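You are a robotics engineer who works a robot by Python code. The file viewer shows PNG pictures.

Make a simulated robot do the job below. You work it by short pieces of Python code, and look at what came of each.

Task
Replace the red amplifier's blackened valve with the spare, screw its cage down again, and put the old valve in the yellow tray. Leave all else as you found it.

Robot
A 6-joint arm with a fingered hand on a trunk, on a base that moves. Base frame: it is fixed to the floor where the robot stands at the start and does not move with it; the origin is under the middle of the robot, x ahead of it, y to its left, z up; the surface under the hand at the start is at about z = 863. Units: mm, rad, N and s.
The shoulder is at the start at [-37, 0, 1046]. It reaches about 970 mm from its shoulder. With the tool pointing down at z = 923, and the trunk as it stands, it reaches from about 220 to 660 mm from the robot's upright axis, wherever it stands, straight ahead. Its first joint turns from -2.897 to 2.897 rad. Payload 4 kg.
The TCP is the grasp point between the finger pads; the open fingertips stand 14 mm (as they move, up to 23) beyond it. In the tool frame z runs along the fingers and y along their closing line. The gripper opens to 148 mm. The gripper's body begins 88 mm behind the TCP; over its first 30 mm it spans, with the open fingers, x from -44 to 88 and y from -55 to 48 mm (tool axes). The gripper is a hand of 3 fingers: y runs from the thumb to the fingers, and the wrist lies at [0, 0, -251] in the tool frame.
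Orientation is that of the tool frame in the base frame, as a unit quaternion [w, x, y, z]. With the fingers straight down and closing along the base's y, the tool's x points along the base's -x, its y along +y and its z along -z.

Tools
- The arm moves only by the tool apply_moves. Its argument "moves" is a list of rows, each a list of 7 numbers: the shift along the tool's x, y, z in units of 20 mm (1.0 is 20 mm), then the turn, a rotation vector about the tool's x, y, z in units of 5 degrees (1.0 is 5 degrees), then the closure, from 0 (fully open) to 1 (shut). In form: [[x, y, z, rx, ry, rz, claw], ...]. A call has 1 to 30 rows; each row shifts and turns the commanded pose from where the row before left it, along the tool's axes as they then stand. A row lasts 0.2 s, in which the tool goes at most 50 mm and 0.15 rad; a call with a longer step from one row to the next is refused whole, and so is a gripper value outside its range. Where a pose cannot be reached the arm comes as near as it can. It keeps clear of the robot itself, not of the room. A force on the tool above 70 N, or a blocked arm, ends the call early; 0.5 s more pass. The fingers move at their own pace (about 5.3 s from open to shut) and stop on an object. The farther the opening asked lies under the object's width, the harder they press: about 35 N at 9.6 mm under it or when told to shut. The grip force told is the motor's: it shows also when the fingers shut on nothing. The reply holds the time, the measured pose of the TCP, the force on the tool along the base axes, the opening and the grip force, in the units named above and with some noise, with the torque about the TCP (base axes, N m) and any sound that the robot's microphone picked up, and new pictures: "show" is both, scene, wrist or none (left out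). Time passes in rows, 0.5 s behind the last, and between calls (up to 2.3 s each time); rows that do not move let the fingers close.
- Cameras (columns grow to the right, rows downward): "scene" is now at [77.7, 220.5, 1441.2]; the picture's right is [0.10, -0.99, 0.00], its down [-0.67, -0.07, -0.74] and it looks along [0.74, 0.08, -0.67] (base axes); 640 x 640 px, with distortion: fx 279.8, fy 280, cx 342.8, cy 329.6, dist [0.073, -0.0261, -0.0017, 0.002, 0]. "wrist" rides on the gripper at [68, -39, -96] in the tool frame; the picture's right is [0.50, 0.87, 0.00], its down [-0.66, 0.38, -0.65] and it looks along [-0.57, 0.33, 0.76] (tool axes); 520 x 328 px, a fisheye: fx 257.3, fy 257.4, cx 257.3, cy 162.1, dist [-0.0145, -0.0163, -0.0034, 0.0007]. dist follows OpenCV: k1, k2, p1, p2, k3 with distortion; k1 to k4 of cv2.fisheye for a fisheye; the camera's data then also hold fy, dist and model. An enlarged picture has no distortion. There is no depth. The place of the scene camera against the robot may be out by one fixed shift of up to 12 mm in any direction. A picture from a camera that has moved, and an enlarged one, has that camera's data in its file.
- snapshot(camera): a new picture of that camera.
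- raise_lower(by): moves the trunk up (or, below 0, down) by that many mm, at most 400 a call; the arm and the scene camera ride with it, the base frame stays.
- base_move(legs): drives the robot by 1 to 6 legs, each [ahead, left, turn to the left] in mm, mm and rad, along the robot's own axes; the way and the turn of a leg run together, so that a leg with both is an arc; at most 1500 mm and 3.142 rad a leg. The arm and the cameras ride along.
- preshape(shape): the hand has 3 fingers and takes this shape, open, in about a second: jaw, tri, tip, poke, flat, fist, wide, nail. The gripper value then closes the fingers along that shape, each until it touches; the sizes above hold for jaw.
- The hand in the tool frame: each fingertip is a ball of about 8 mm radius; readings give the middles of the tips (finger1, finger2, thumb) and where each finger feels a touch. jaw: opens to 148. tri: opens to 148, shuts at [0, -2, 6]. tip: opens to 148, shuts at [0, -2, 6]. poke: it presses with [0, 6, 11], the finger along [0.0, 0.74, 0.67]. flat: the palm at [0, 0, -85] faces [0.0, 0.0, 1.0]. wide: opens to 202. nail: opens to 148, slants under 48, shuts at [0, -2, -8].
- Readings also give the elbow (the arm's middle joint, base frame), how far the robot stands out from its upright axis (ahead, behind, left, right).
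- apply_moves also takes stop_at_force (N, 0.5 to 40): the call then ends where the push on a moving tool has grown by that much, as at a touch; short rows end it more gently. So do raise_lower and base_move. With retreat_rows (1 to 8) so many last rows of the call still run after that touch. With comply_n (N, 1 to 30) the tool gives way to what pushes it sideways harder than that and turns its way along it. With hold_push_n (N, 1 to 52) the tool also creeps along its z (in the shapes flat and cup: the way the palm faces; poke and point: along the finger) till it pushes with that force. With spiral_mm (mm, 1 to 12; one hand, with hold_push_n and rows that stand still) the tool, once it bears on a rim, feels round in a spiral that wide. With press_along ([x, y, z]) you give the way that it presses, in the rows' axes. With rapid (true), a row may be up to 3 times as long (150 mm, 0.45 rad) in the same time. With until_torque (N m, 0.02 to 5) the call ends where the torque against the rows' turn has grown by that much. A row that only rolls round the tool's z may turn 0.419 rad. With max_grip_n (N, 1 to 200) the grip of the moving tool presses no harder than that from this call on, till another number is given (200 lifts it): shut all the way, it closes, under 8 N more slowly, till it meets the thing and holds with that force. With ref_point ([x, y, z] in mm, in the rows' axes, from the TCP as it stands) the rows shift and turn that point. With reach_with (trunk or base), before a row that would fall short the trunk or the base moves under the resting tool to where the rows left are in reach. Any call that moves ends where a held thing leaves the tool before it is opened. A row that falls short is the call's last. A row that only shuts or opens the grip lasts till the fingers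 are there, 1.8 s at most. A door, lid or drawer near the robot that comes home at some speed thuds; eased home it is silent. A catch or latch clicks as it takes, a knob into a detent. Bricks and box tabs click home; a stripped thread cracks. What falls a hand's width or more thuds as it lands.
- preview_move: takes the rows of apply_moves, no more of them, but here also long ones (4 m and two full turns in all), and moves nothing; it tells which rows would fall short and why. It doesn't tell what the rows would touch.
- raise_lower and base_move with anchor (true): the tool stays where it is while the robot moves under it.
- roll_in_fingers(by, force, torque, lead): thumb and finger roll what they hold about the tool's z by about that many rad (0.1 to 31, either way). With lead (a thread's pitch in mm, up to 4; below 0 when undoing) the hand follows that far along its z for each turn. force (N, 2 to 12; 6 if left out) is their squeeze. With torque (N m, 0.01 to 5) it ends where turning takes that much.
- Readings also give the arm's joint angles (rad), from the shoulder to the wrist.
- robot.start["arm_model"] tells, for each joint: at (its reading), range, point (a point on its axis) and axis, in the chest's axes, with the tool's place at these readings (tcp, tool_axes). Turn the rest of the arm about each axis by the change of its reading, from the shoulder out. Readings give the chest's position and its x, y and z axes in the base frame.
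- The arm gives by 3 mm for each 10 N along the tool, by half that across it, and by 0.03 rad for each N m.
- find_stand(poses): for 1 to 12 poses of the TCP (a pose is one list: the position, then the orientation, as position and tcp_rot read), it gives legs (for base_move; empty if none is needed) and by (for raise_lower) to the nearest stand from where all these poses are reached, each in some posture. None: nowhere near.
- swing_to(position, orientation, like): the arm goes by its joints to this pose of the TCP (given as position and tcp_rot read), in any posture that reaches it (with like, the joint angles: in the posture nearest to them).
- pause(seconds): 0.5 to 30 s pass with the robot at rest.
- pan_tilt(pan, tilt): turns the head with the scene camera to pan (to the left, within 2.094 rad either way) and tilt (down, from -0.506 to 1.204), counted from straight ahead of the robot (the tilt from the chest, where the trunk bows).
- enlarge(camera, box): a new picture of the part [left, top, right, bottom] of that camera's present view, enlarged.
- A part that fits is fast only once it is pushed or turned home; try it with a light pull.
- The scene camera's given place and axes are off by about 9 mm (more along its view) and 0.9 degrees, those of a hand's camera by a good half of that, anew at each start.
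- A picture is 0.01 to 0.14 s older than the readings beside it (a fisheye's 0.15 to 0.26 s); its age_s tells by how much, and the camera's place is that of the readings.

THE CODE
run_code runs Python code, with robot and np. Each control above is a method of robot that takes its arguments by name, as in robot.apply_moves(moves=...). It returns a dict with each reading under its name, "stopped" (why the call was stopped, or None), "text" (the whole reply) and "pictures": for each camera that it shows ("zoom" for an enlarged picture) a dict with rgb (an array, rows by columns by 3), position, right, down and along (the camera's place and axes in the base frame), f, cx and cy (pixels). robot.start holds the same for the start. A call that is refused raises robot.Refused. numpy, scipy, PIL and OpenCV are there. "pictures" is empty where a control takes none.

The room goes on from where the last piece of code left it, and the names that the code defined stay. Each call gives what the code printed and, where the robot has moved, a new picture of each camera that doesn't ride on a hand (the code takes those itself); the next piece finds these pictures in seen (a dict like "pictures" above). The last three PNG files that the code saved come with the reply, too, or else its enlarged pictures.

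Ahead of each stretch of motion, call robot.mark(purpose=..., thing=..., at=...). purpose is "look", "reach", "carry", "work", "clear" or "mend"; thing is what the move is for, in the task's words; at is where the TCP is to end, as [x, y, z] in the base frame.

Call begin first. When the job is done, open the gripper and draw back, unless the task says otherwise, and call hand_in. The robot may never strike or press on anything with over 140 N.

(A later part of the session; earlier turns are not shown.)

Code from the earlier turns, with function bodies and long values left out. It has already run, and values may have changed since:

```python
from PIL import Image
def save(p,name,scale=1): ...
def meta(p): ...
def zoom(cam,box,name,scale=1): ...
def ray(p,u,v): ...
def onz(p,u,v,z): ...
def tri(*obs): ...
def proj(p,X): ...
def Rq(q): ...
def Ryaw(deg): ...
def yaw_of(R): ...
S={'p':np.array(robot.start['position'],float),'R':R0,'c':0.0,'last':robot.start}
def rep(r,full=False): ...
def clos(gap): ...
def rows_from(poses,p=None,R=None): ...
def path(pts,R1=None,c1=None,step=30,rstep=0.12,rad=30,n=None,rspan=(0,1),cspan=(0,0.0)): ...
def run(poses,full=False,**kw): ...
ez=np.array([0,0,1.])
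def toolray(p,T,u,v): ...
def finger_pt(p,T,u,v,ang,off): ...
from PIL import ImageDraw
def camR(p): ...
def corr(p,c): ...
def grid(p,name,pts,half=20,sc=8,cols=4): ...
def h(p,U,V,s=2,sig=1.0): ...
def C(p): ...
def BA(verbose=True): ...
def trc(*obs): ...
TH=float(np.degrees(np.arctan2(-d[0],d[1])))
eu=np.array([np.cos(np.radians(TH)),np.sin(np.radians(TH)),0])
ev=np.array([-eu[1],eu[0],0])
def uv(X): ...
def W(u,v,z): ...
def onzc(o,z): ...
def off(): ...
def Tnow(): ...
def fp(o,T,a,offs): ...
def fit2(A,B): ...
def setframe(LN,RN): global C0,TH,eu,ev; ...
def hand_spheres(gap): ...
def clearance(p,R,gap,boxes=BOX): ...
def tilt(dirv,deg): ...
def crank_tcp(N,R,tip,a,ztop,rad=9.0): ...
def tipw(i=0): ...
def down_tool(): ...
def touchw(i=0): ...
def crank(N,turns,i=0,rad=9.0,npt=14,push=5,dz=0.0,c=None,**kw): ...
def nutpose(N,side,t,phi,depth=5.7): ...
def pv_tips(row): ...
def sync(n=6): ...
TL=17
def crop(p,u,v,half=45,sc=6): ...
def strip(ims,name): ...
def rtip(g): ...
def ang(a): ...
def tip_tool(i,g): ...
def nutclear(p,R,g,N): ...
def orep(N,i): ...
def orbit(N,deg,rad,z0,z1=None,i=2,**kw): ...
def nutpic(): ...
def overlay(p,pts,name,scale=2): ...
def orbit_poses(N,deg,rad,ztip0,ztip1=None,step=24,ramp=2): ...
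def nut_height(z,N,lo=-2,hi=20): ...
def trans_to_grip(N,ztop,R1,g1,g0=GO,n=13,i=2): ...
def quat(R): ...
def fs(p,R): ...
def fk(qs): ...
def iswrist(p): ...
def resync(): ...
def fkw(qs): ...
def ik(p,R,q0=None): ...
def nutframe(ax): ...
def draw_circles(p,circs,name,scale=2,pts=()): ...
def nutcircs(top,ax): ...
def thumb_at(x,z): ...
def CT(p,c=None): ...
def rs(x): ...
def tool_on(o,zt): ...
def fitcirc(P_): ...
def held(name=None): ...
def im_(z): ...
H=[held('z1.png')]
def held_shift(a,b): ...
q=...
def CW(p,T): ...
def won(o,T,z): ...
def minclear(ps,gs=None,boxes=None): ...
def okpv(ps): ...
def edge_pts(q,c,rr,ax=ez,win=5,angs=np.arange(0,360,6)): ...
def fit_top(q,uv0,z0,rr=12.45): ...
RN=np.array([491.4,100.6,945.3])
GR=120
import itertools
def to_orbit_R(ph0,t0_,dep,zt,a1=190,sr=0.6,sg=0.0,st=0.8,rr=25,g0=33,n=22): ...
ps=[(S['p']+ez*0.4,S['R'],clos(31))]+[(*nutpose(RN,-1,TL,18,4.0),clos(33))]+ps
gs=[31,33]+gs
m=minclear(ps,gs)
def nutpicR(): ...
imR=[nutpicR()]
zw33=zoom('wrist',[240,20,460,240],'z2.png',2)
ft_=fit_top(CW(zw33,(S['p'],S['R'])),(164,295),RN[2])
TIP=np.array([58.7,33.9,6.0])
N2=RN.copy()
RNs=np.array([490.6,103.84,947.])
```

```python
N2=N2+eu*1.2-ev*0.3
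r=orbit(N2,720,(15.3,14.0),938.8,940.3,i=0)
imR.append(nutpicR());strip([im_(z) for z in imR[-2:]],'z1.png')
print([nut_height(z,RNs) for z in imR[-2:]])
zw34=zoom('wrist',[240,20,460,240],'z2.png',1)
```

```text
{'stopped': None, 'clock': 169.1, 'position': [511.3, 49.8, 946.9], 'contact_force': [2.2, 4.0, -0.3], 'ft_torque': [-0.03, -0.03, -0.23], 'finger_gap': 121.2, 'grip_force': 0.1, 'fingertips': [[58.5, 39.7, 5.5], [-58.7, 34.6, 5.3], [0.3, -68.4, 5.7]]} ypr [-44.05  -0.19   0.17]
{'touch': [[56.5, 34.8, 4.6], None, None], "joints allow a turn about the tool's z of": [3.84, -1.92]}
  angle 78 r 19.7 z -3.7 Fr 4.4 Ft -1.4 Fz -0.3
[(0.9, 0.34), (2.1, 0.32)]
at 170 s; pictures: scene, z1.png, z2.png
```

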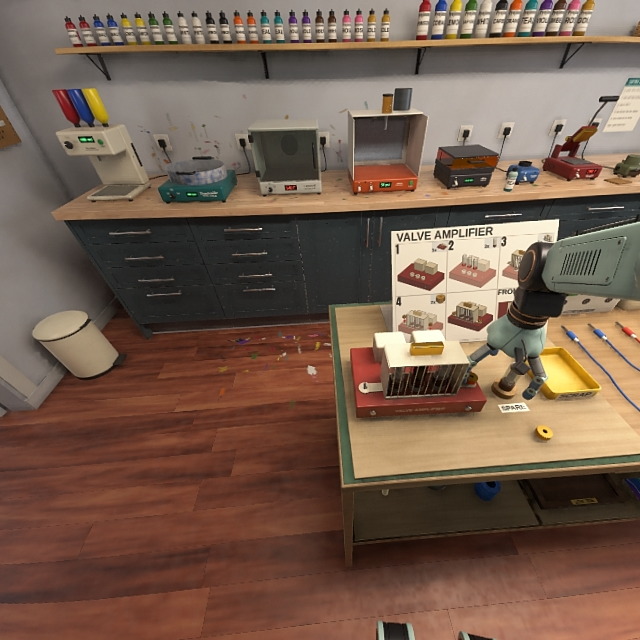

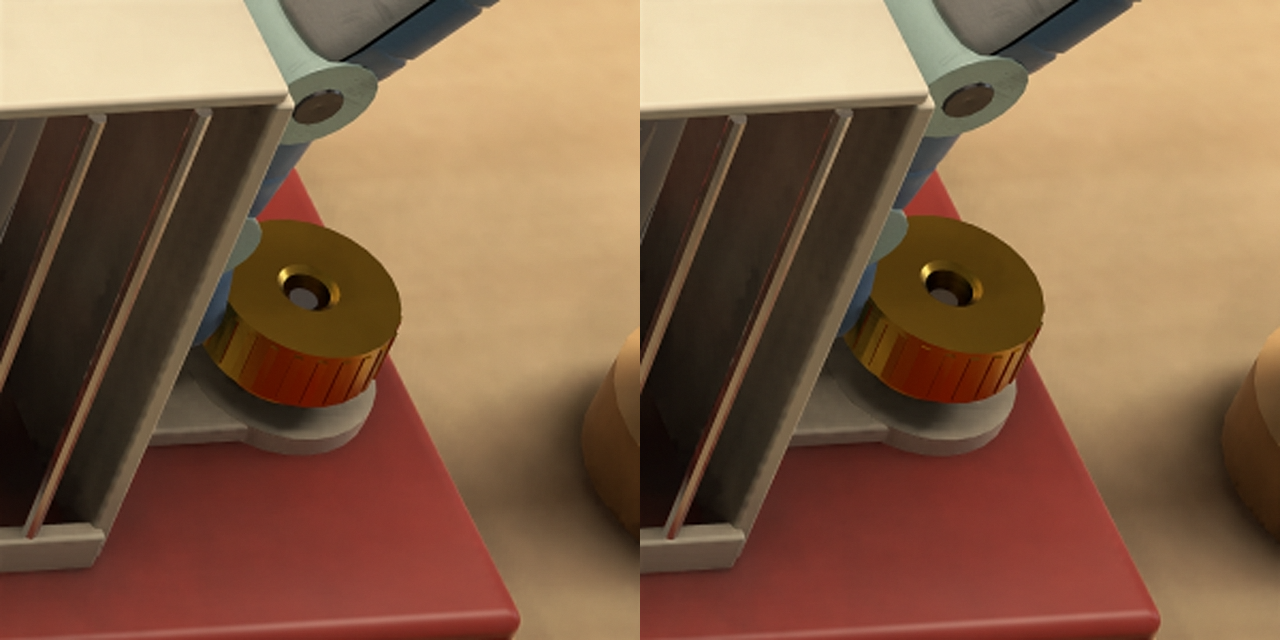

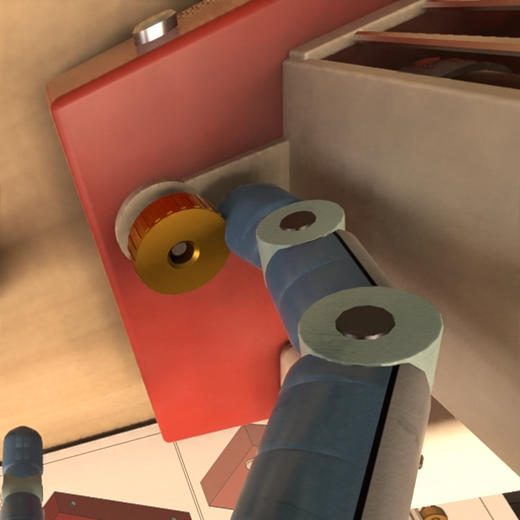

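```python
hgt=2.1
for k in range(2):
    r=orbit(N2,720,(15.0,13.8),RN[2]+hgt-7.6,RN[2]+hgt-6.4,i=0)
    imR.append(nutpicR());h2,sc=nut_height(imR[-1],RNs);print('height',h2,sc)
    ok=0.6<h2-hgt<3;hgt=h2
    if not ok or r['stopped'] or hgt>4.2: break
strip([im_(z).crop((160,150,440,480)).resize((520,613),Image.BICUBIC) for z in imR[-3:]],'z1.png')
zw35=zoom('wrist',[240,20,460,240],'z2.png',2)
```

```text
{'stopped': None, 'clock': 176.4, 'position': [510.7, 49.1, 944.4], 'contact_force': [1.8, 4.4, -0.5], 'ft_torque': [0.0, -0.06, -0.28], 'finger_gap': 121.2, 'grip_force': 0.1, 'fingertips': [[59.7, 38.8, 4.6], [-58.7, 34.6, 5.3], [0.3, -68.4, 5.7]]} ypr [-44.05  -0.04   0.11]
{'touch': [[56.0, 34.1, 5.3], None, None], "joints allow a turn about the tool's z of": [3.84, -1.92]}
  angle 84 r 18.8 z -5.4 Fr 4.6 Ft -1.4 Fz -0.5
height 3.1 0.36
{'stopped': None, 'clock': 183.2, 'position': [508.7, 48.5, 947.4], 'contact_force': [-1.1, 1.6, -0.4], 'ft_torque': [0.0, -0.02, 0.04], 'finger_gap': 121.0, 'grip_force': 0.0, 'fingertips': [[64.4, 33.6, 4.7], [-58.7, 34.6, 5.3], [0.3, -68.4, 5.7]]} ypr [-43.69  -0.09   0.21]
{'touch': [[58.5, 29.5, 4.9], None, None], "joints allow a turn about the tool's z of": [3.84, -1.92]}
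  angle 113 r 19.1 z -2.4 Fr 1.9 Ft 0.4 Fz -0.4
height 6.0 0.14
at 184 s; pictures: scene, z1.png, z2.png
```

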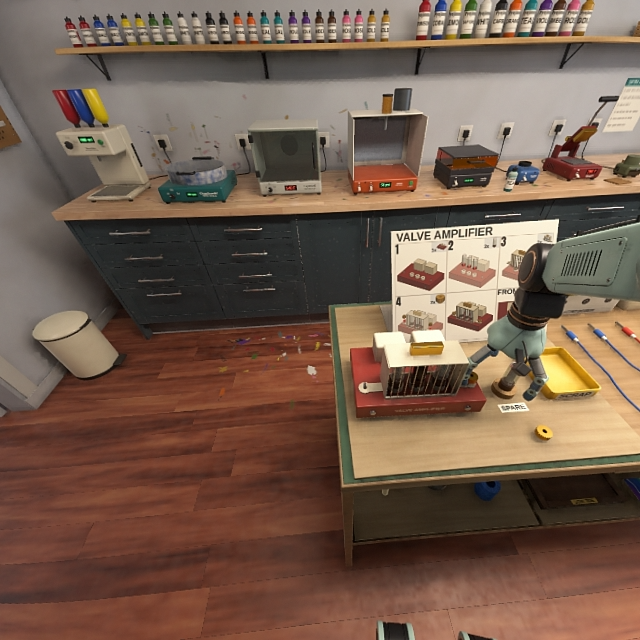

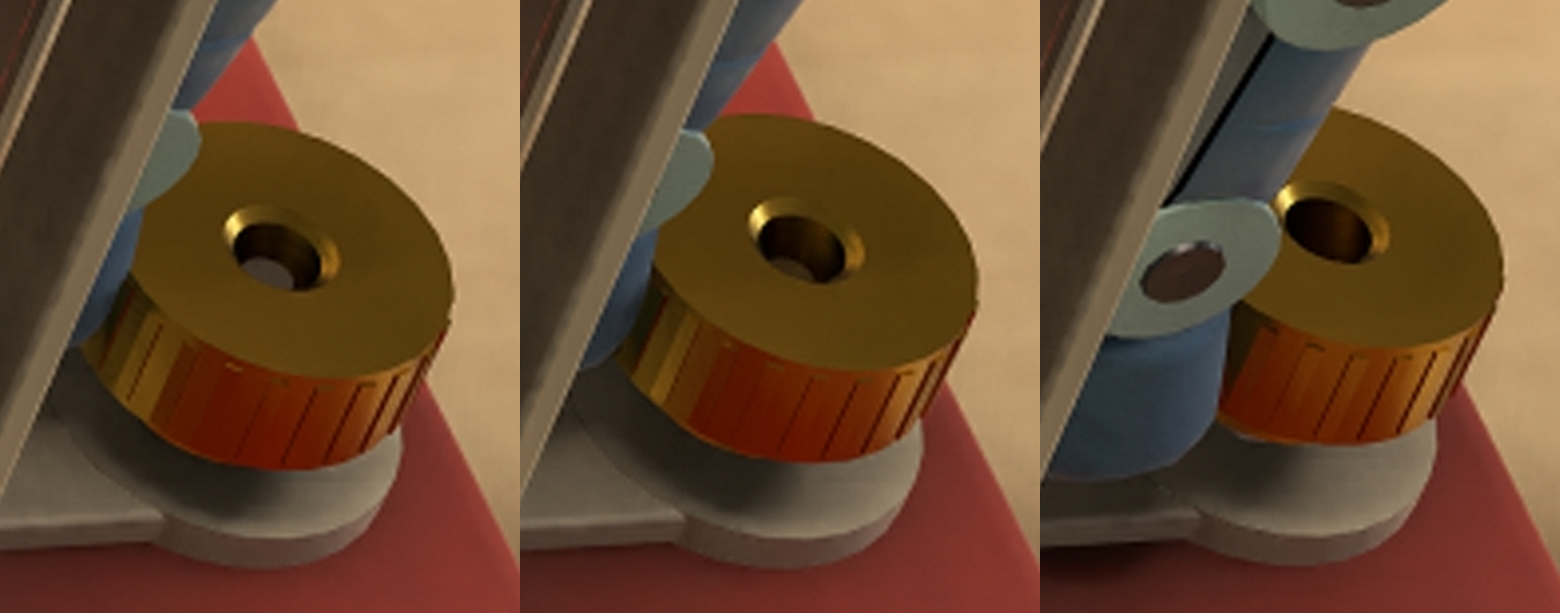

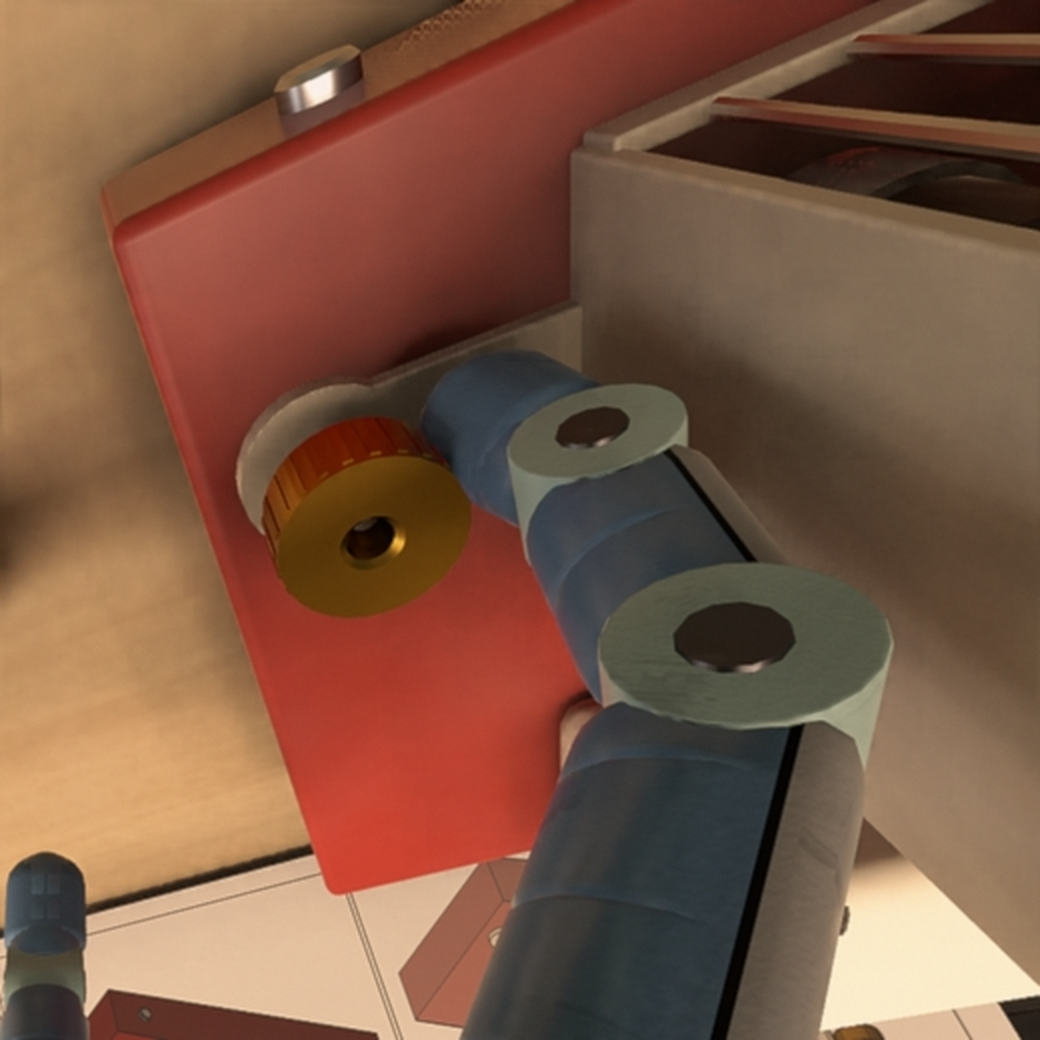

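```python
def from_orbit_R(zt,s0,sa,am,g1=40,n=17):
    ps=[];gs=[];q=S['p']+S['R'].apply(TIP)-RN;a0=np.degrees(np.arctan2(q[1],q[0]))%360
    for k in range(1,n+1):
        s=k/n;g=GR+(g1-GR)*min(1,s*1.08);R=Ryaw(TH-53*(1-np.clip((s-s0)/(1-s0),0,1)))
        a=np.interp(s,[0,sa,1],[a0+12,am,TH+150]);X=RN+ang(a)*np.interp(s,[0,.15,.7,1],[22,26,27,rtip(g1)]);X[2]=np.interp(s,[0,.4],[q[2]+RN[2],zt-6.2])
        ps.append((X-R.apply(tip_tool(0,g)),R,clos(g)));gs.append(g)
    return ps,gs
res=[]
for s0,sa,am in itertools.product((0.1,0.3,0.45),(0.4,0.6,0.8),(150,165,180)):
    ps,gs=from_orbit_R(949.5,s0,sa,am);g2=[g+4 for g in gs];m=minclear(ps,g2);nc=min(nutclear(q,Q,g,RN+ez*6) for (q,Q,c),g in zip(ps[1:],gs[1:]))
    res.append((min(m['cage'],m['spare']-6,nc+3),s0,sa,am,m,nc))
res.sort(key=lambda x:-x[0]);print(res[:3]);assert res[0][0]>3.5
ps,gs=from_orbit_R(949.5,*res[0][1:4]);okpv(ps)
robot.mark(purpose='reach',thing='right cage nut',at=ps[-1][0].tolist())
r=run(ps);print(off())
zw36=zoom('wrist',[160,40,350,230],'z1.png',2);q=CW(zw36,(S['p'],S['R']));print(proj(q,RN+ez*5.5)*2)
```

```text
[(3.0, 0.1, 0.4, 180, {'cage': 3.0, 'handle': 30.5, 'trafo': 19.4, 'chassis': 9.1, 'spare': 14.2}, 3.8), (3.0, 0.3, 0.4, 180, {'cage': 3.0, 'handle': 30.5, 'trafo': 19.4, 'chassis': 9.1, 'spare': 13.5}, 3.6), (2.2, 0.45, 0.4, 180, {'cage': 2.2, 'handle': 30.5, 'trafo': 19.4, 'chassis': 9.1, 'spare': 8.8}, 3.2)]
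Traceback (most recent call last):
  File "code69", line 13, in <module>
    res.sort(key=lambda x:-x[0]);print(res[:3]);assert res[0][0]>3.5
                                                       ^^^^^^^^^^^^^
AssertionError
at 184 s; pictures: none, as the robot has not moved
```

```python
def from_orbit_R(zt,s0,s1,am,g1=40,n=17):
    ps=[];gs=[];q=S['p']+S['R'].apply(TIP)-RN;a0=np.degrees(np.arctan2(q[1],q[0]))%360
    for k in range(1,n+1):
        s=k/n;g=GR+(g1-GR)*min(1,s*1.08);R=Ryaw(TH-53*(1-np.clip((s-s0)/(s1-s0),0,1)))
        a=np.interp(s,[0,0.4,0.75,1],[a0+12,am,am,TH+150]);X=RN+ang(a)*np.interp(s,[0,.15,.7,1],[22,26,27,rtip(g1)]);X[2]=np.interp(s,[0,.4],[q[2]+RN[2],zt-6.2])
        ps.append((X-R.apply(tip_tool(0,g)),R,clos(g)));gs.append(g)
    return ps,gs
res=[]
for s0,s1,am in itertools.product((0.2,0.35),(0.8,0.9,1.0),(165,172,180)):
    ps,gs=from_orbit_R(949.5,s0,s1,am);g2=[g+4 for g in gs];m=minclear(ps,g2);nc=min(nutclear(q,Q,g,RN+ez*6) for (q,Q,c),g in zip(ps[1:],gs[1:]))
    res.append((min(m['cage'],m['spare']-6,nc+3),s0,s1,am,m,nc))
res.sort(key=lambda x:-x[0]);print(res[:2]);assert res[0][0]>3.5
ps,gs=from_orbit_R(949.5,*res[0][1:4]);okpv(ps)
robot.mark(purpose='reach',thing='right cage nut',at=ps[-1][0].tolist())
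r=run(ps);print(off())
zw36=zoom('wrist',[160,40,350,230],'z1.png',2);q=CW(zw36,(S['p'],S['R']));print(proj(q,RN+ez*5.5)*2)
```

```text
[(3.0, 0.2, 0.9, 180, {'cage': 3.0, 'handle': 30.5, 'trafo': 19.4, 'chassis': 9.1, 'spare': 10.6}, 3.8), (3.0, 0.2, 1.0, 180, {'cage': 3.0, 'handle': 30.5, 'trafo': 19.4, 'chassis': 9.1, 'spare': 14.4}, 2.8)]
Traceback (most recent call last):
  File "code70", line 13, in <module>
    res.sort(key=lambda x:-x[0]);print(res[:2]);assert res[0][0]>3.5
                                                       ^^^^^^^^^^^^^
AssertionError
at 184 s; pictures: none, as the robot has not moved
```

```python
ps,gs=from_orbit_R(949.5,0.2,0.9,180);cl=[clearance(q,Q,g+3)['cage'] for (q,Q,c),g in zip(ps,gs)];print(cl);okpv(ps)
assert min(cl[3:])>4 and min(cl)>2
robot.mark(purpose='reach',thing='right cage nut',at=ps[-1][0].tolist())
r=run(ps);print(off())
zw36=zoom('wrist',[160,40,350,230],'z1.png',2);q=CW(zw36,(S['p'],S['R']));print(proj(q,RN+ez*5.5)*2)
```

```text
[3.8, 3.3, 4.3, 6.7, 9.7, 12.6, 14.6, 13.0, 11.8, 11.0, 10.8, 11.3, 11.9, 11.5, 10.9, 8.0, 6.6]
17 every row is in reach
{'stopped': None, 'clock': 187.4, 'position': [491.3, 100.0, 946.8], 'contact_force': [0.0, 0.8, 0.0], 'ft_torque': [-0.01, 0.02, 0.01], 'finger_gap': 38.8, 'grip_force': 0.1, 'fingertips': [[22.1, 13.6, 5.4], [-22.6, 13.1, 5.2], [-0.2, -26.8, 6.4]]} ypr [ 9.4  -0.01 -0.11]
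{"joints allow a turn about the tool's z of": [4.712, -1.222]}
[-0.1 -0.6 -2.7]
[511.45 643.57]
at 187 s; pictures: scene, z1.png
```

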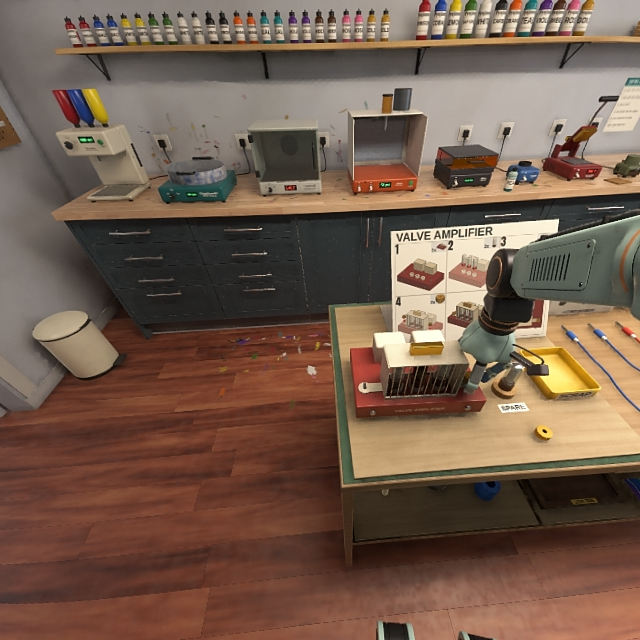

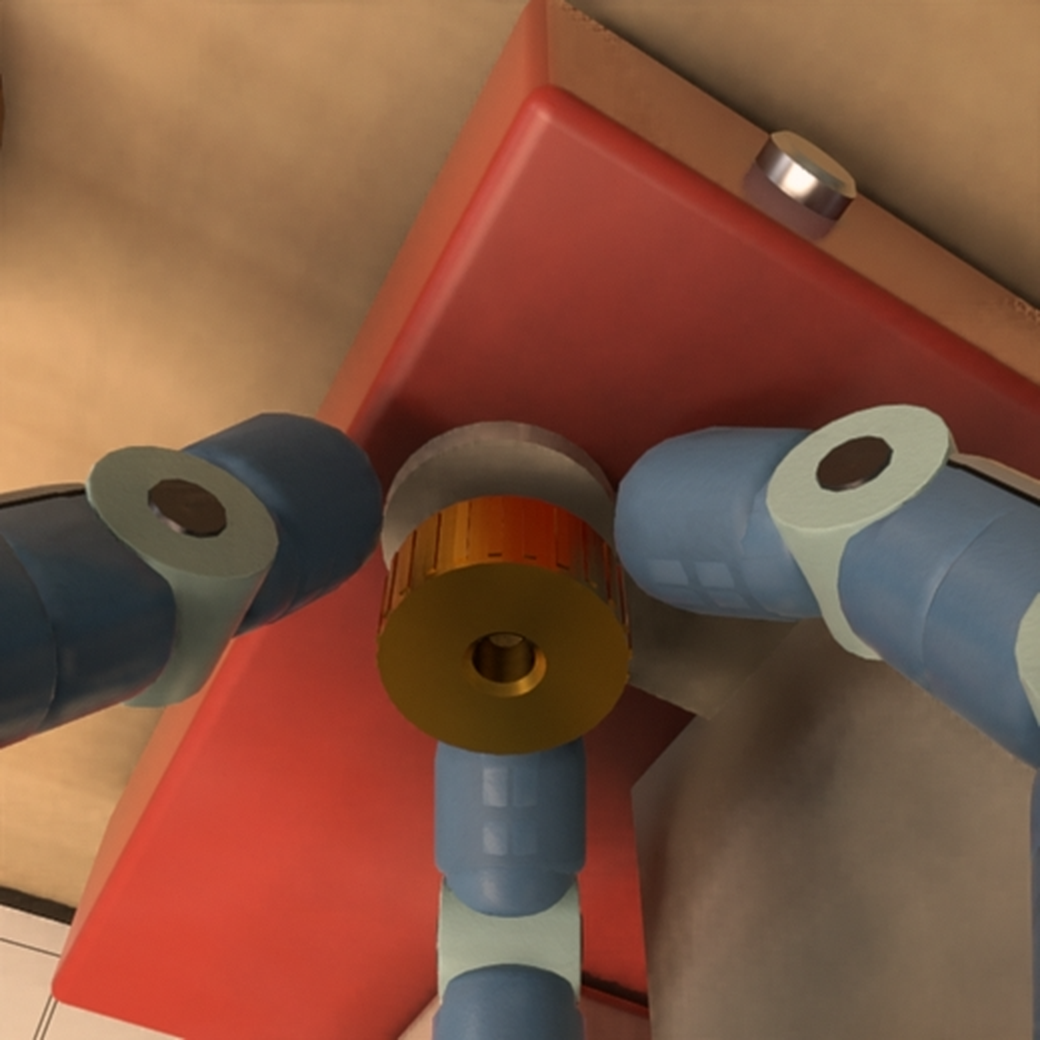

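```python
f=fit_top(q,(252,331),951.5);print(f)
c=(f[0]+f[2])/2;pg=c-ez*2.0;Rg=S['R'];assert np.linalg.norm(pg-S['p'])<4
robot.mark(purpose='reach',thing='right cage nut',at=pg.tolist())
r=run([(pg,Rg,clos(40))]+[(pg,Rg,1.0)]*3,max_grip_n=5);PR_grip=pg.copy()
H.append(held())
robot.mark(purpose='carry',thing='right cage nut',at=W(-98,-172,888).tolist())
r=run([(pg+ez*d,Rg,1.0) for d in (1.5,4,7,11,15,19,23)],stop_at_force=4)
H.append(held());strip([im_(z) for z in H[-2:]],'z1.png')
zw37=zoom('wrist',[160,40,350,230],'z2.png',2);T37=(S['p'].copy(),S['R'])
```

```text
(array([493.55, 101.3 , 951.5 ]), 12.66, array([492.5 , 100.49, 953.09]), 48)
{'stopped': None, 'clock': 189.1, 'position': [493.0, 100.6, 947.6], 'contact_force': [-0.4, -0.8, 0.2], 'ft_torque': [-0.02, 0.0, 0.0], 'finger_gap': 20.8, 'grip_force': 3.1, 'fingertips': [[16.3, 9.7, 6.3], [-16.0, 9.4, 5.3], [0.4, -17.2, 5.8]]} ypr [ 9.4  -0.01 -0.11]
{'mean force': [-0.28, -0.76, -0.02], 'touch': [[11.2, 7.7, 5.9], [-10.5, 6.1, 6.6], [-0.4, -13.2, 5.3]], "joints allow a turn about the tool's z of": [4.712, -1.222]}
{'stopped': None, 'clock': 191.0, 'position': [493.5, 100.0, 971.7], 'contact_force': [-1.1, -0.3, -1.1], 'ft_torque': [0.02, 0.04, 0.01], 'finger_gap': 20.6, 'grip_force': 3.6, 'fingertips': [[17.6, 9.0, 6.1], [-16.0, 9.4, 5.3], [-0.1, -18.0, 6.3]]} ypr [ 9.29 -0.01 -0.11]
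{'touch': [[11.4, 6.5, 6.1], [-10.2, 6.6, 6.1], [0.7, -12.4, 6.8]], "joints allow a turn about the tool's z of": [4.712, -1.222]}
at 191 s; pictures: scene, z1.png, z2.png
```

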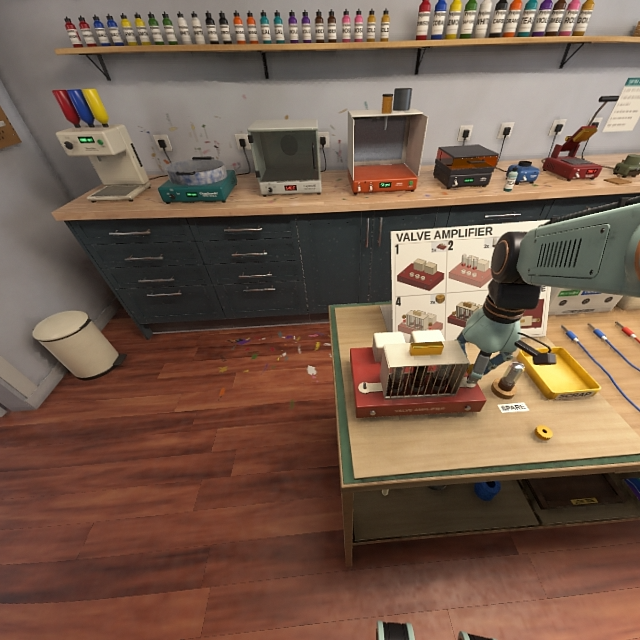

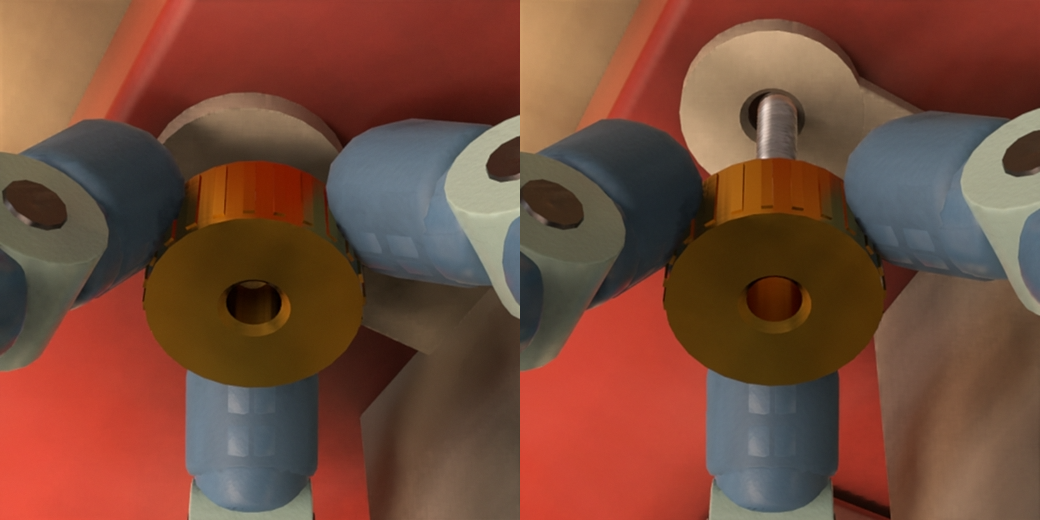

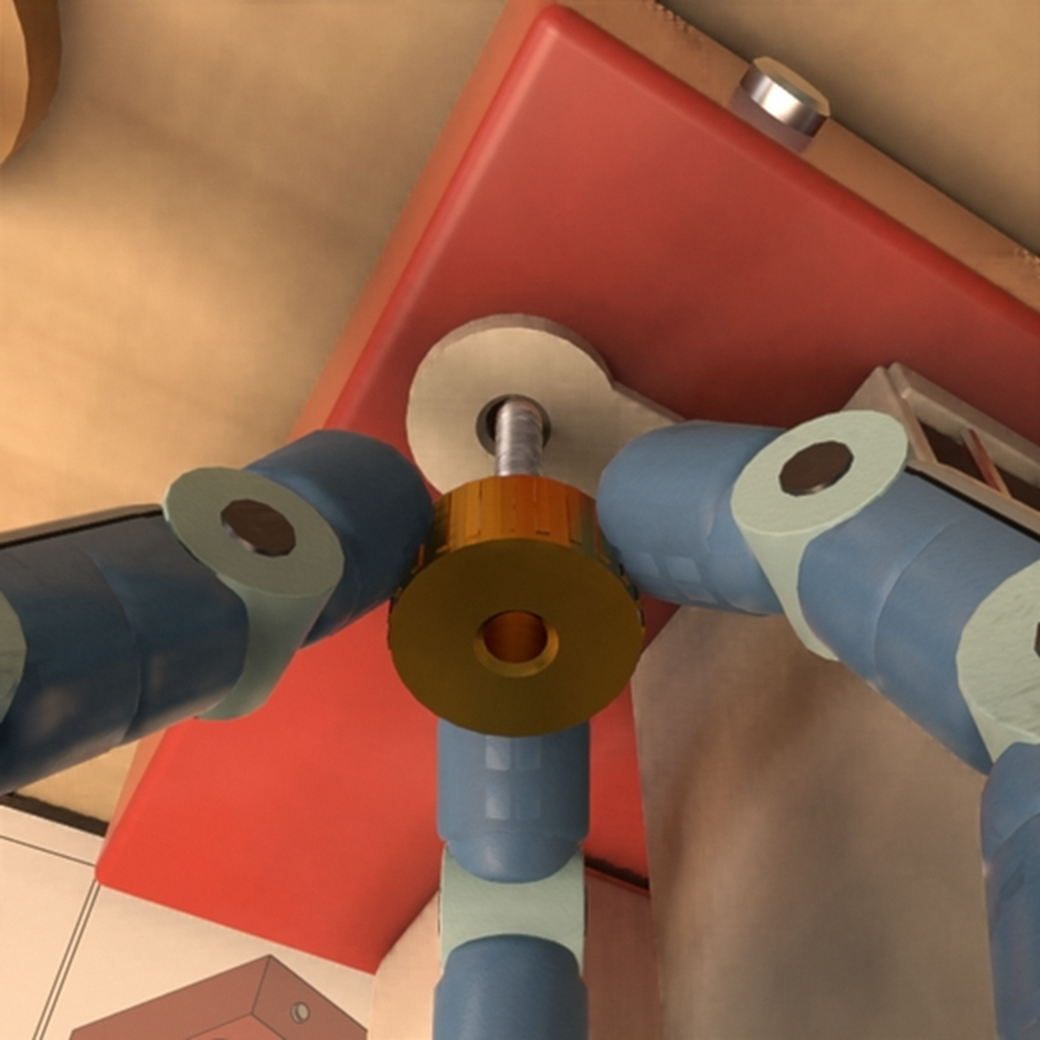

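```python
PB=W(-98,-176,894)
ps=path([W(-6,-122,975),W(-90,-170,958),PB+ez*15,PB],step=16,rad=30)
print(minclear(ps,22),minclear([(PB-ez*7,Rg,0)],40));okpv(ps)
r=run(ps)
if not r['stopped']:
    r=run([(PB-ez*d,S['R'],S['c']) for d in np.arange(1.2,11,1.2)],stop_at_force=2.0)
    sync()
H.append(held());strip([im_(z) for z in H[-2:]],'z1.png')
zc4=zoom('scene',[345,315,495,430],'z2.png',2)
```

```text
{'cage': 10.3, 'handle': 40.5, 'trafo': 39.7, 'chassis': 11.9, 'spare': 39.8} {'cage': 67.7, 'handle': 121.4, 'trafo': 132.5, 'chassis': 6.2, 'spare': 51.2}
14 every row is in reach
{'stopped': None, 'clock': 194.1, 'position': [404.9, 21.3, 892.4], 'contact_force': [0.5, 0.5, -0.4], 'ft_torque': [0.0, -0.01, 0.0], 'finger_gap': 20.5, 'grip_force': 3.5, 'fingertips': [[15.7, 9.8, 5.4], [-16.0, 9.4, 5.3], [-0.1, -18.0, 6.3]]} ypr [ 9.29 -0.01 -0.11]
{'touch': [[11.6, 7.2, 6.2], [-11.0, 5.5, 5.9], [0.1, -13.0, 5.7]], "joints allow a turn about the tool's z of": [4.887, -1.047]}
{'stopped': "stopped in row 6: the force on the tool changed by as much as was asked; the commanded pose now lies on the row's line, as far along as the tool got", 'clock': 195.9, 'position': [405.4, 20.7, 886.1], 'contact_force': [-0.4, 0.7, 0.5], 'ft_torque': [-0.02, 0.02, 0.03], 'finger_gap': 21.2, 'grip_force': 4.2, 'fingertips': [[16.0, 9.4, 6.1], [-16.0, 9.4, 5.3], [-0.1, -18.0, 6.3]]} ypr [ 9.4  -0.01 -0.11]
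{'touch': [[12.5, 6.9, 7.9], [-11.4, 6.2, 5.8], [-0.1, -12.5, 6.3]], "joints allow a turn about the tool's z of": [4.887, -1.047], 'stopped in row 6': "the force on the tool changed by as much as was asked; the commanded pose now lies on the row's line, as far along as the tool got"}
STOPPED stopped in row 6: the force on the tool changed by as much as was asked; the commanded pose now lies on the row's line, as far along as the tool got
sync [405.17  21.21 887.28] was [405.4  20.7 886.1] meas [405.4, 20.7, 886.1]
at 196 s; pictures: scene, z1.png, z2.png
```

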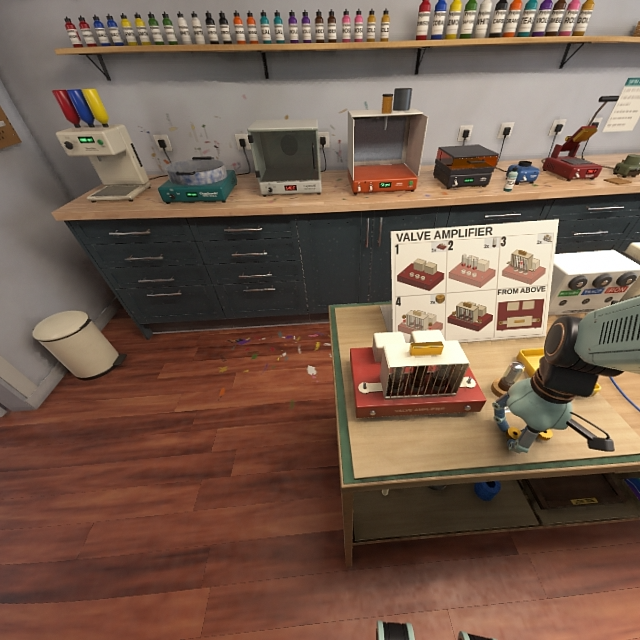

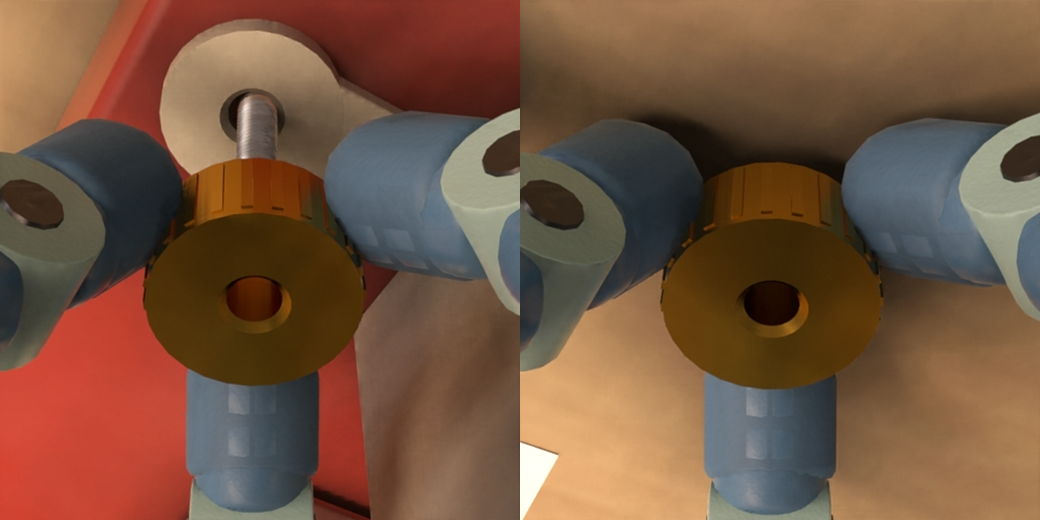

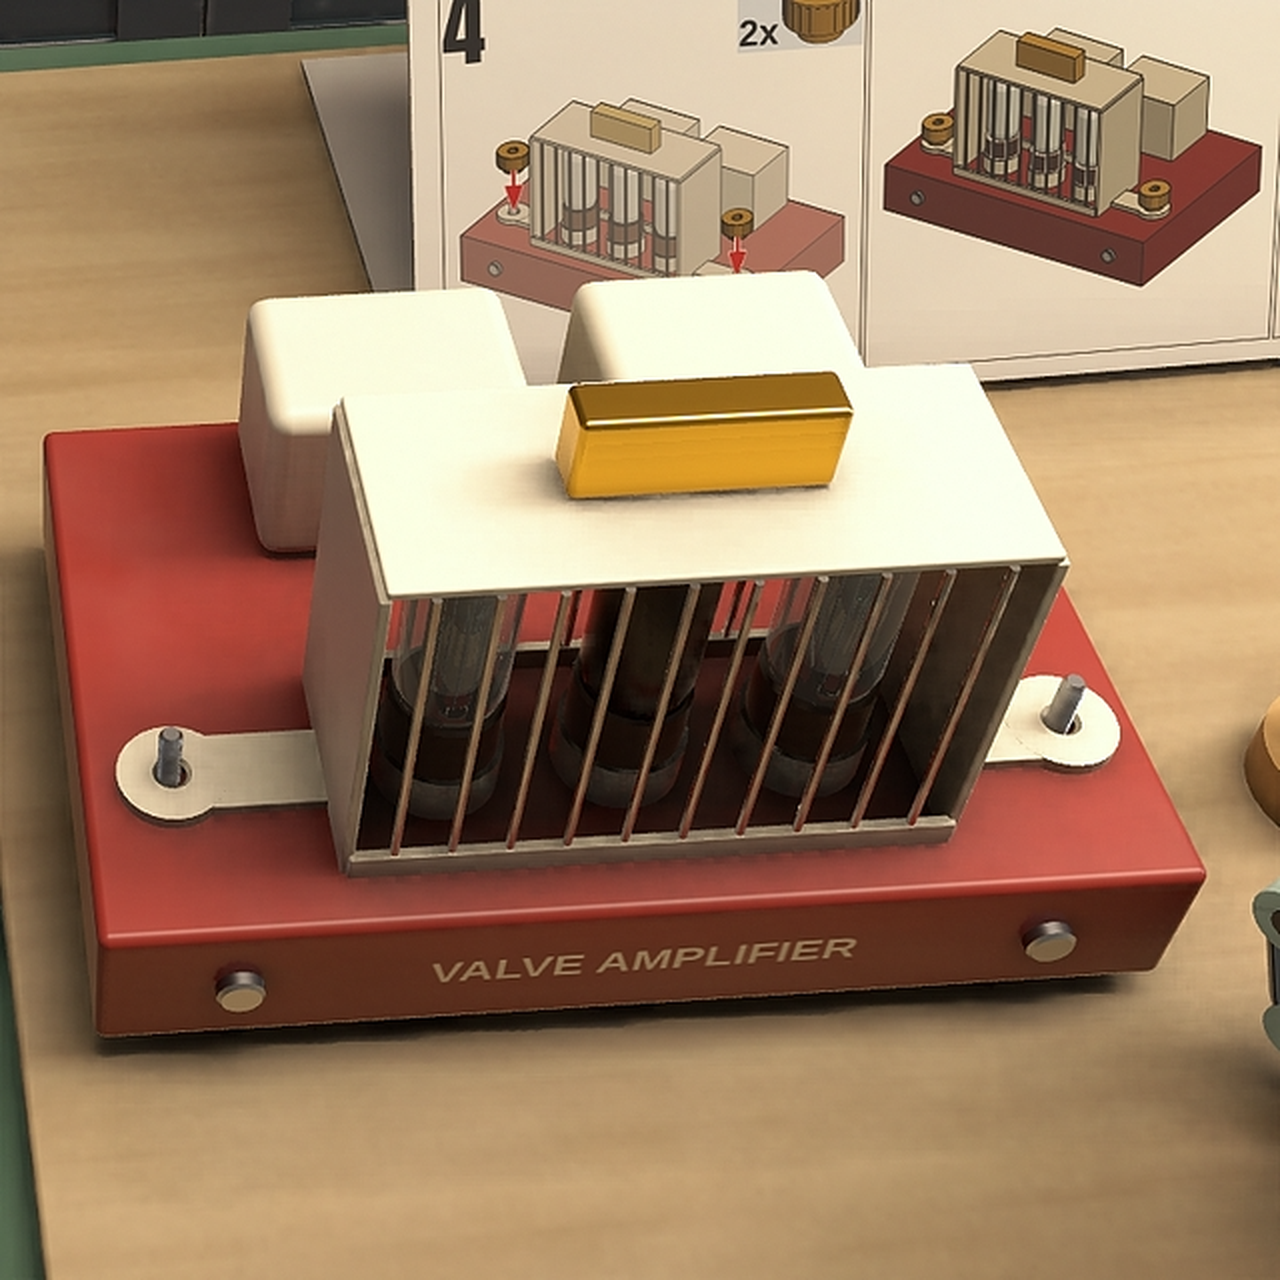

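```python
NUT_B=S['p'].copy()
print('studs',onzc(h(zc4,170,732),945.2),onzc(h(zc4,1076,680),945.2))
LN=np.array([454.6,321.8,947.]);RN=np.array([492.2,100.8,947.]);setframe(LN,RN)
robot.mark(purpose='clear',thing='right cage nut',at=(NUT_B+ez*40).tolist())
r=run([(NUT_B,S['R'],clos(36))]+[(NUT_B+ez*d,S['R'],clos(36)) for d in (4,13,26,40)])
zw38=zoom('wrist',[160,20,350,210],'z1.png',1);T38=(S['p'].copy(),S['R'])
RC=Ryaw(TH-90);PC=W(4.5,0,1044)
ps=path([W(-100,-170,1050),W(-25,-40,1100),PC+ez*45,PC+ez*28],RC,clos(52),step=28,rad=60,rspan=(0.15,0.92),cspan=(0.2,0.4))
print(minclear(ps));okpv(ps+[(PC,RC,0.7)]);m=minclear(ps);assert m['cage']>15 and m['handle']>5
robot.mark(purpose='reach',thing='cage',at=PC.tolist())
r=run(ps)
zw39=zoom('wrist',[140,10,370,240],'z2.png',2);q=CW(zw39,(S['p'],S['R']))
def ov(q,pts,name,scale=2,lines=()):
    im=im_(q);im=im.resize((im.width*scale,im.height*scale),Image.LANCZOS);d=ImageDraw.Draw(im)
    for X in pts:
        x,y=(proj(q,X)+.5)*scale-.5;d.line([x-6,y,x+6,y],fill=(0,255,255));d.line([x,y-6,x,y+6],fill=(0,255,255))
    im.save(name)
ov(q,[W(a,b,z) for a in (-7,7) for b in (-30,30) for z in (1026,1050)]+[W(a,b,1026) for a in (-30,30) for b in (-74,74)],'z2.png')
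```

```text
studs [453.14 324.55 945.2 ] [490.7  103.33 945.2 ]
TH 9.655604391946989 C0 [473.4 211.3   0. ] span 224.1757346369138
{'stopped': None, 'clock': 197.9, 'position': [405.2, 23.0, 928.2], 'contact_force': [0.3, 0.3, 0.6], 'ft_torque': [0.0, 0.01, 0.0], 'finger_gap': 35.1, 'grip_force': 0.2, 'fingertips': [[23.5, 12.0, 6.5], [-23.2, 13.2, 5.6], [-0.3, -26.0, 6.5]]} ypr [ 9.29 -0.12 -0.1 ]
{"joints allow a turn about the tool's z of": [4.887, -1.047]}
{'cage': 31.7, 'handle': 13.3, 'trafo': 95.3, 'chassis': 20.6, 'spare': 62.8}
24 every row is in reach
{'stopped': None, 'clock': 202.8, 'position': [479.5, 210.3, 1073.3], 'contact_force': [-0.1, -0.6, -0.1], 'ft_torque': [0.0, 0.01, -0.01], 'finger_gap': 51.1, 'grip_force': 0.0, 'fingertips': [[29.0, 17.7, 6.2], [-30.2, 17.3, 5.5], [-0.1, -34.1, 5.8]]} ypr [-80.76   0.17   0.15]
{"joints allow a turn about the tool's z of": [2.967, -2.967]}
at 203 s; pictures: scene, z1.png, z2.png
```

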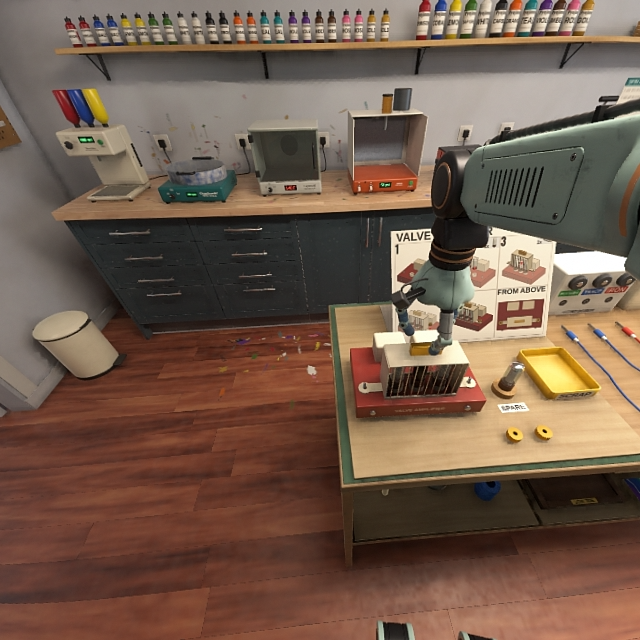

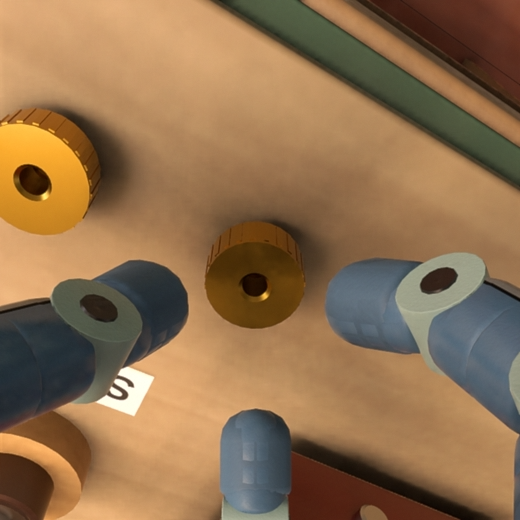

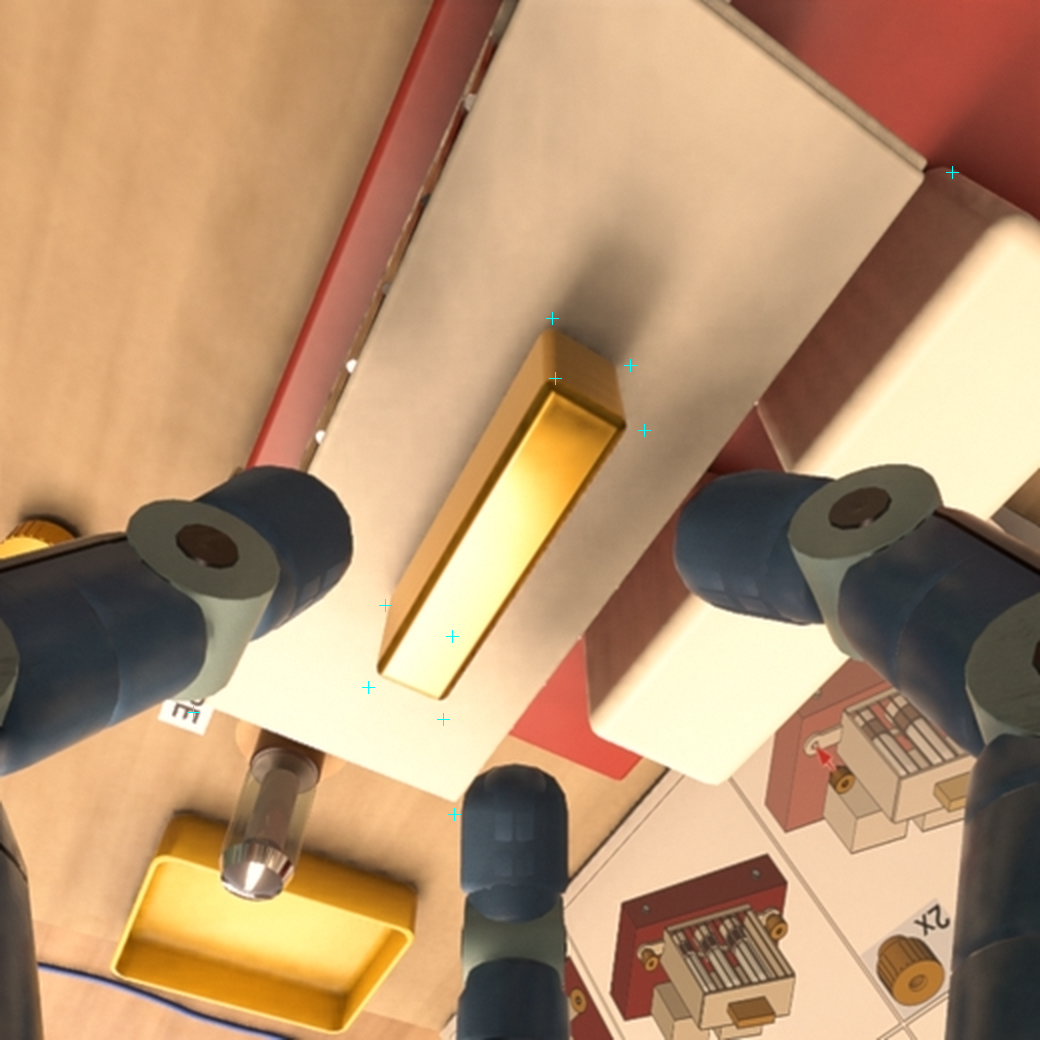

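```python
T39=(S['p'].copy(),S['R'])
NB=fit_top(CW(zw38,T38),(255,287),889)[0];print(NB)
for z in (1046,1050): print(z,[uv(won(h(zw39,*U),T39,z)) for U in [(547,382),(628,425),(376,672),(442,702)]])
for z in (1022,1026): print(z,[uv(won(h(zw39,*U),T39,z)) for U in [(546,324),(615,363),(921,176),(458,802),(520,0),(312,470)]])
SO=np.array([1.5,-2.6,0])
def CS(p):
    q=C(p);q['position']=q['position']+SO;return q
for a,b in [((628,425),(569,383)),((442,702),(837,371)),((921,176),(343,399)),((458,802),(972,364)),((546,324),(569,499))]:
    X,e=tri((CW(zw39,T39),*h(zw39,*a)[1:3]),(CS(zc4),*h(zc4,*b)[1:3]));print(uv(X),e)
```

```text
[406.79  21.16 889.  ]
1046 [array([  -6.92,   27.77, 1046.  ]), array([   5.9 ,   28.29, 1046.  ]), array([  -6.34,  -29.56, 1046.  ]), array([   6.33,  -29.85, 1046.  ])]
1050 [array([  -7.75,   29.07, 1050.  ]), array([   4.65,   29.57, 1050.  ]), array([  -7.2 ,  -26.39, 1050.  ]), array([   5.06,  -26.68, 1050.  ])]
1022 [array([  -6.7 ,   27.67, 1022.  ]), array([   5.84,   28.06, 1022.  ]), array([  28.33,   71.59, 1022.  ]), array([  30.65,  -73.91, 1022.  ]), array([ -30.  ,   60.11, 1022.  ]), array([ -28.85,  -13.53, 1022.  ])]
1026 [array([  -7.41,   28.76, 1026.  ]), array([   4.79,   29.14, 1026.  ]), array([  26.67,   71.49, 1026.  ]), array([  28.93,  -70.06, 1026.  ]), array([ -30.07,   60.32, 1026.  ]), array([ -28.95,  -11.32, 1026.  ])]
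[   2.44   31.23 1057.03] [0.57, 0.57]
[   5.73  -28.38 1051.1 ] [2.11, 2.11]
[  24.81   72.29 1031.9 ] [1.1, 1.1]
[  31.45  -75.13 1023.8 ] [2.31, 2.31]
[  -8.55   29.99 1032.24] [0.45, 0.45]
at 203 s; pictures: none, as the robot has not moved
```

```python
PC=W(3.6,0,1042.5)
r=run([(PC+ez*d,RC,clos(g)) for d,g in ((24,52),(16,48),(8,44),(3,40),(0,36))]+[(PC,RC,1.0)]*3,max_grip_n=12)
def hp(): return robot.enlarge(camera='wrist',box=[140,10,370,240])['pictures']['zoom']
def ap(): return robot.enlarge(camera='scene',box=[345,290,495,440])['pictures']['zoom']
G=[hp()];save(G[-1],'z1.png',2);A0=ap();save(A0,'z2.png',2)
```

```text
{'stopped': None, 'clock': 206.8, 'position': [476.9, 211.0, 1042.9], 'contact_force': [0.9, -2.1, 2.9], 'ft_torque': [0.02, 0.04, 0.0], 'finger_gap': 15.3, 'grip_force': 11.6, 'fingertips': [[8.9, 7.7, 3.1], [-4.1, 6.8, 5.6], [0.4, -17.3, 5.1]]} ypr [-80.59   0.09   0.07]
{'mean force': [1.88, -2.65, 2.81], 'touch': [[6.7, 3.3, 2.9], [-3.0, 2.8, 5.5], [-0.1, -11.7, 5.3]], "joints allow a turn about the tool's z of": [2.793, -2.967]}
at 207 s; pictures: scene, z1.png, z2.png
```

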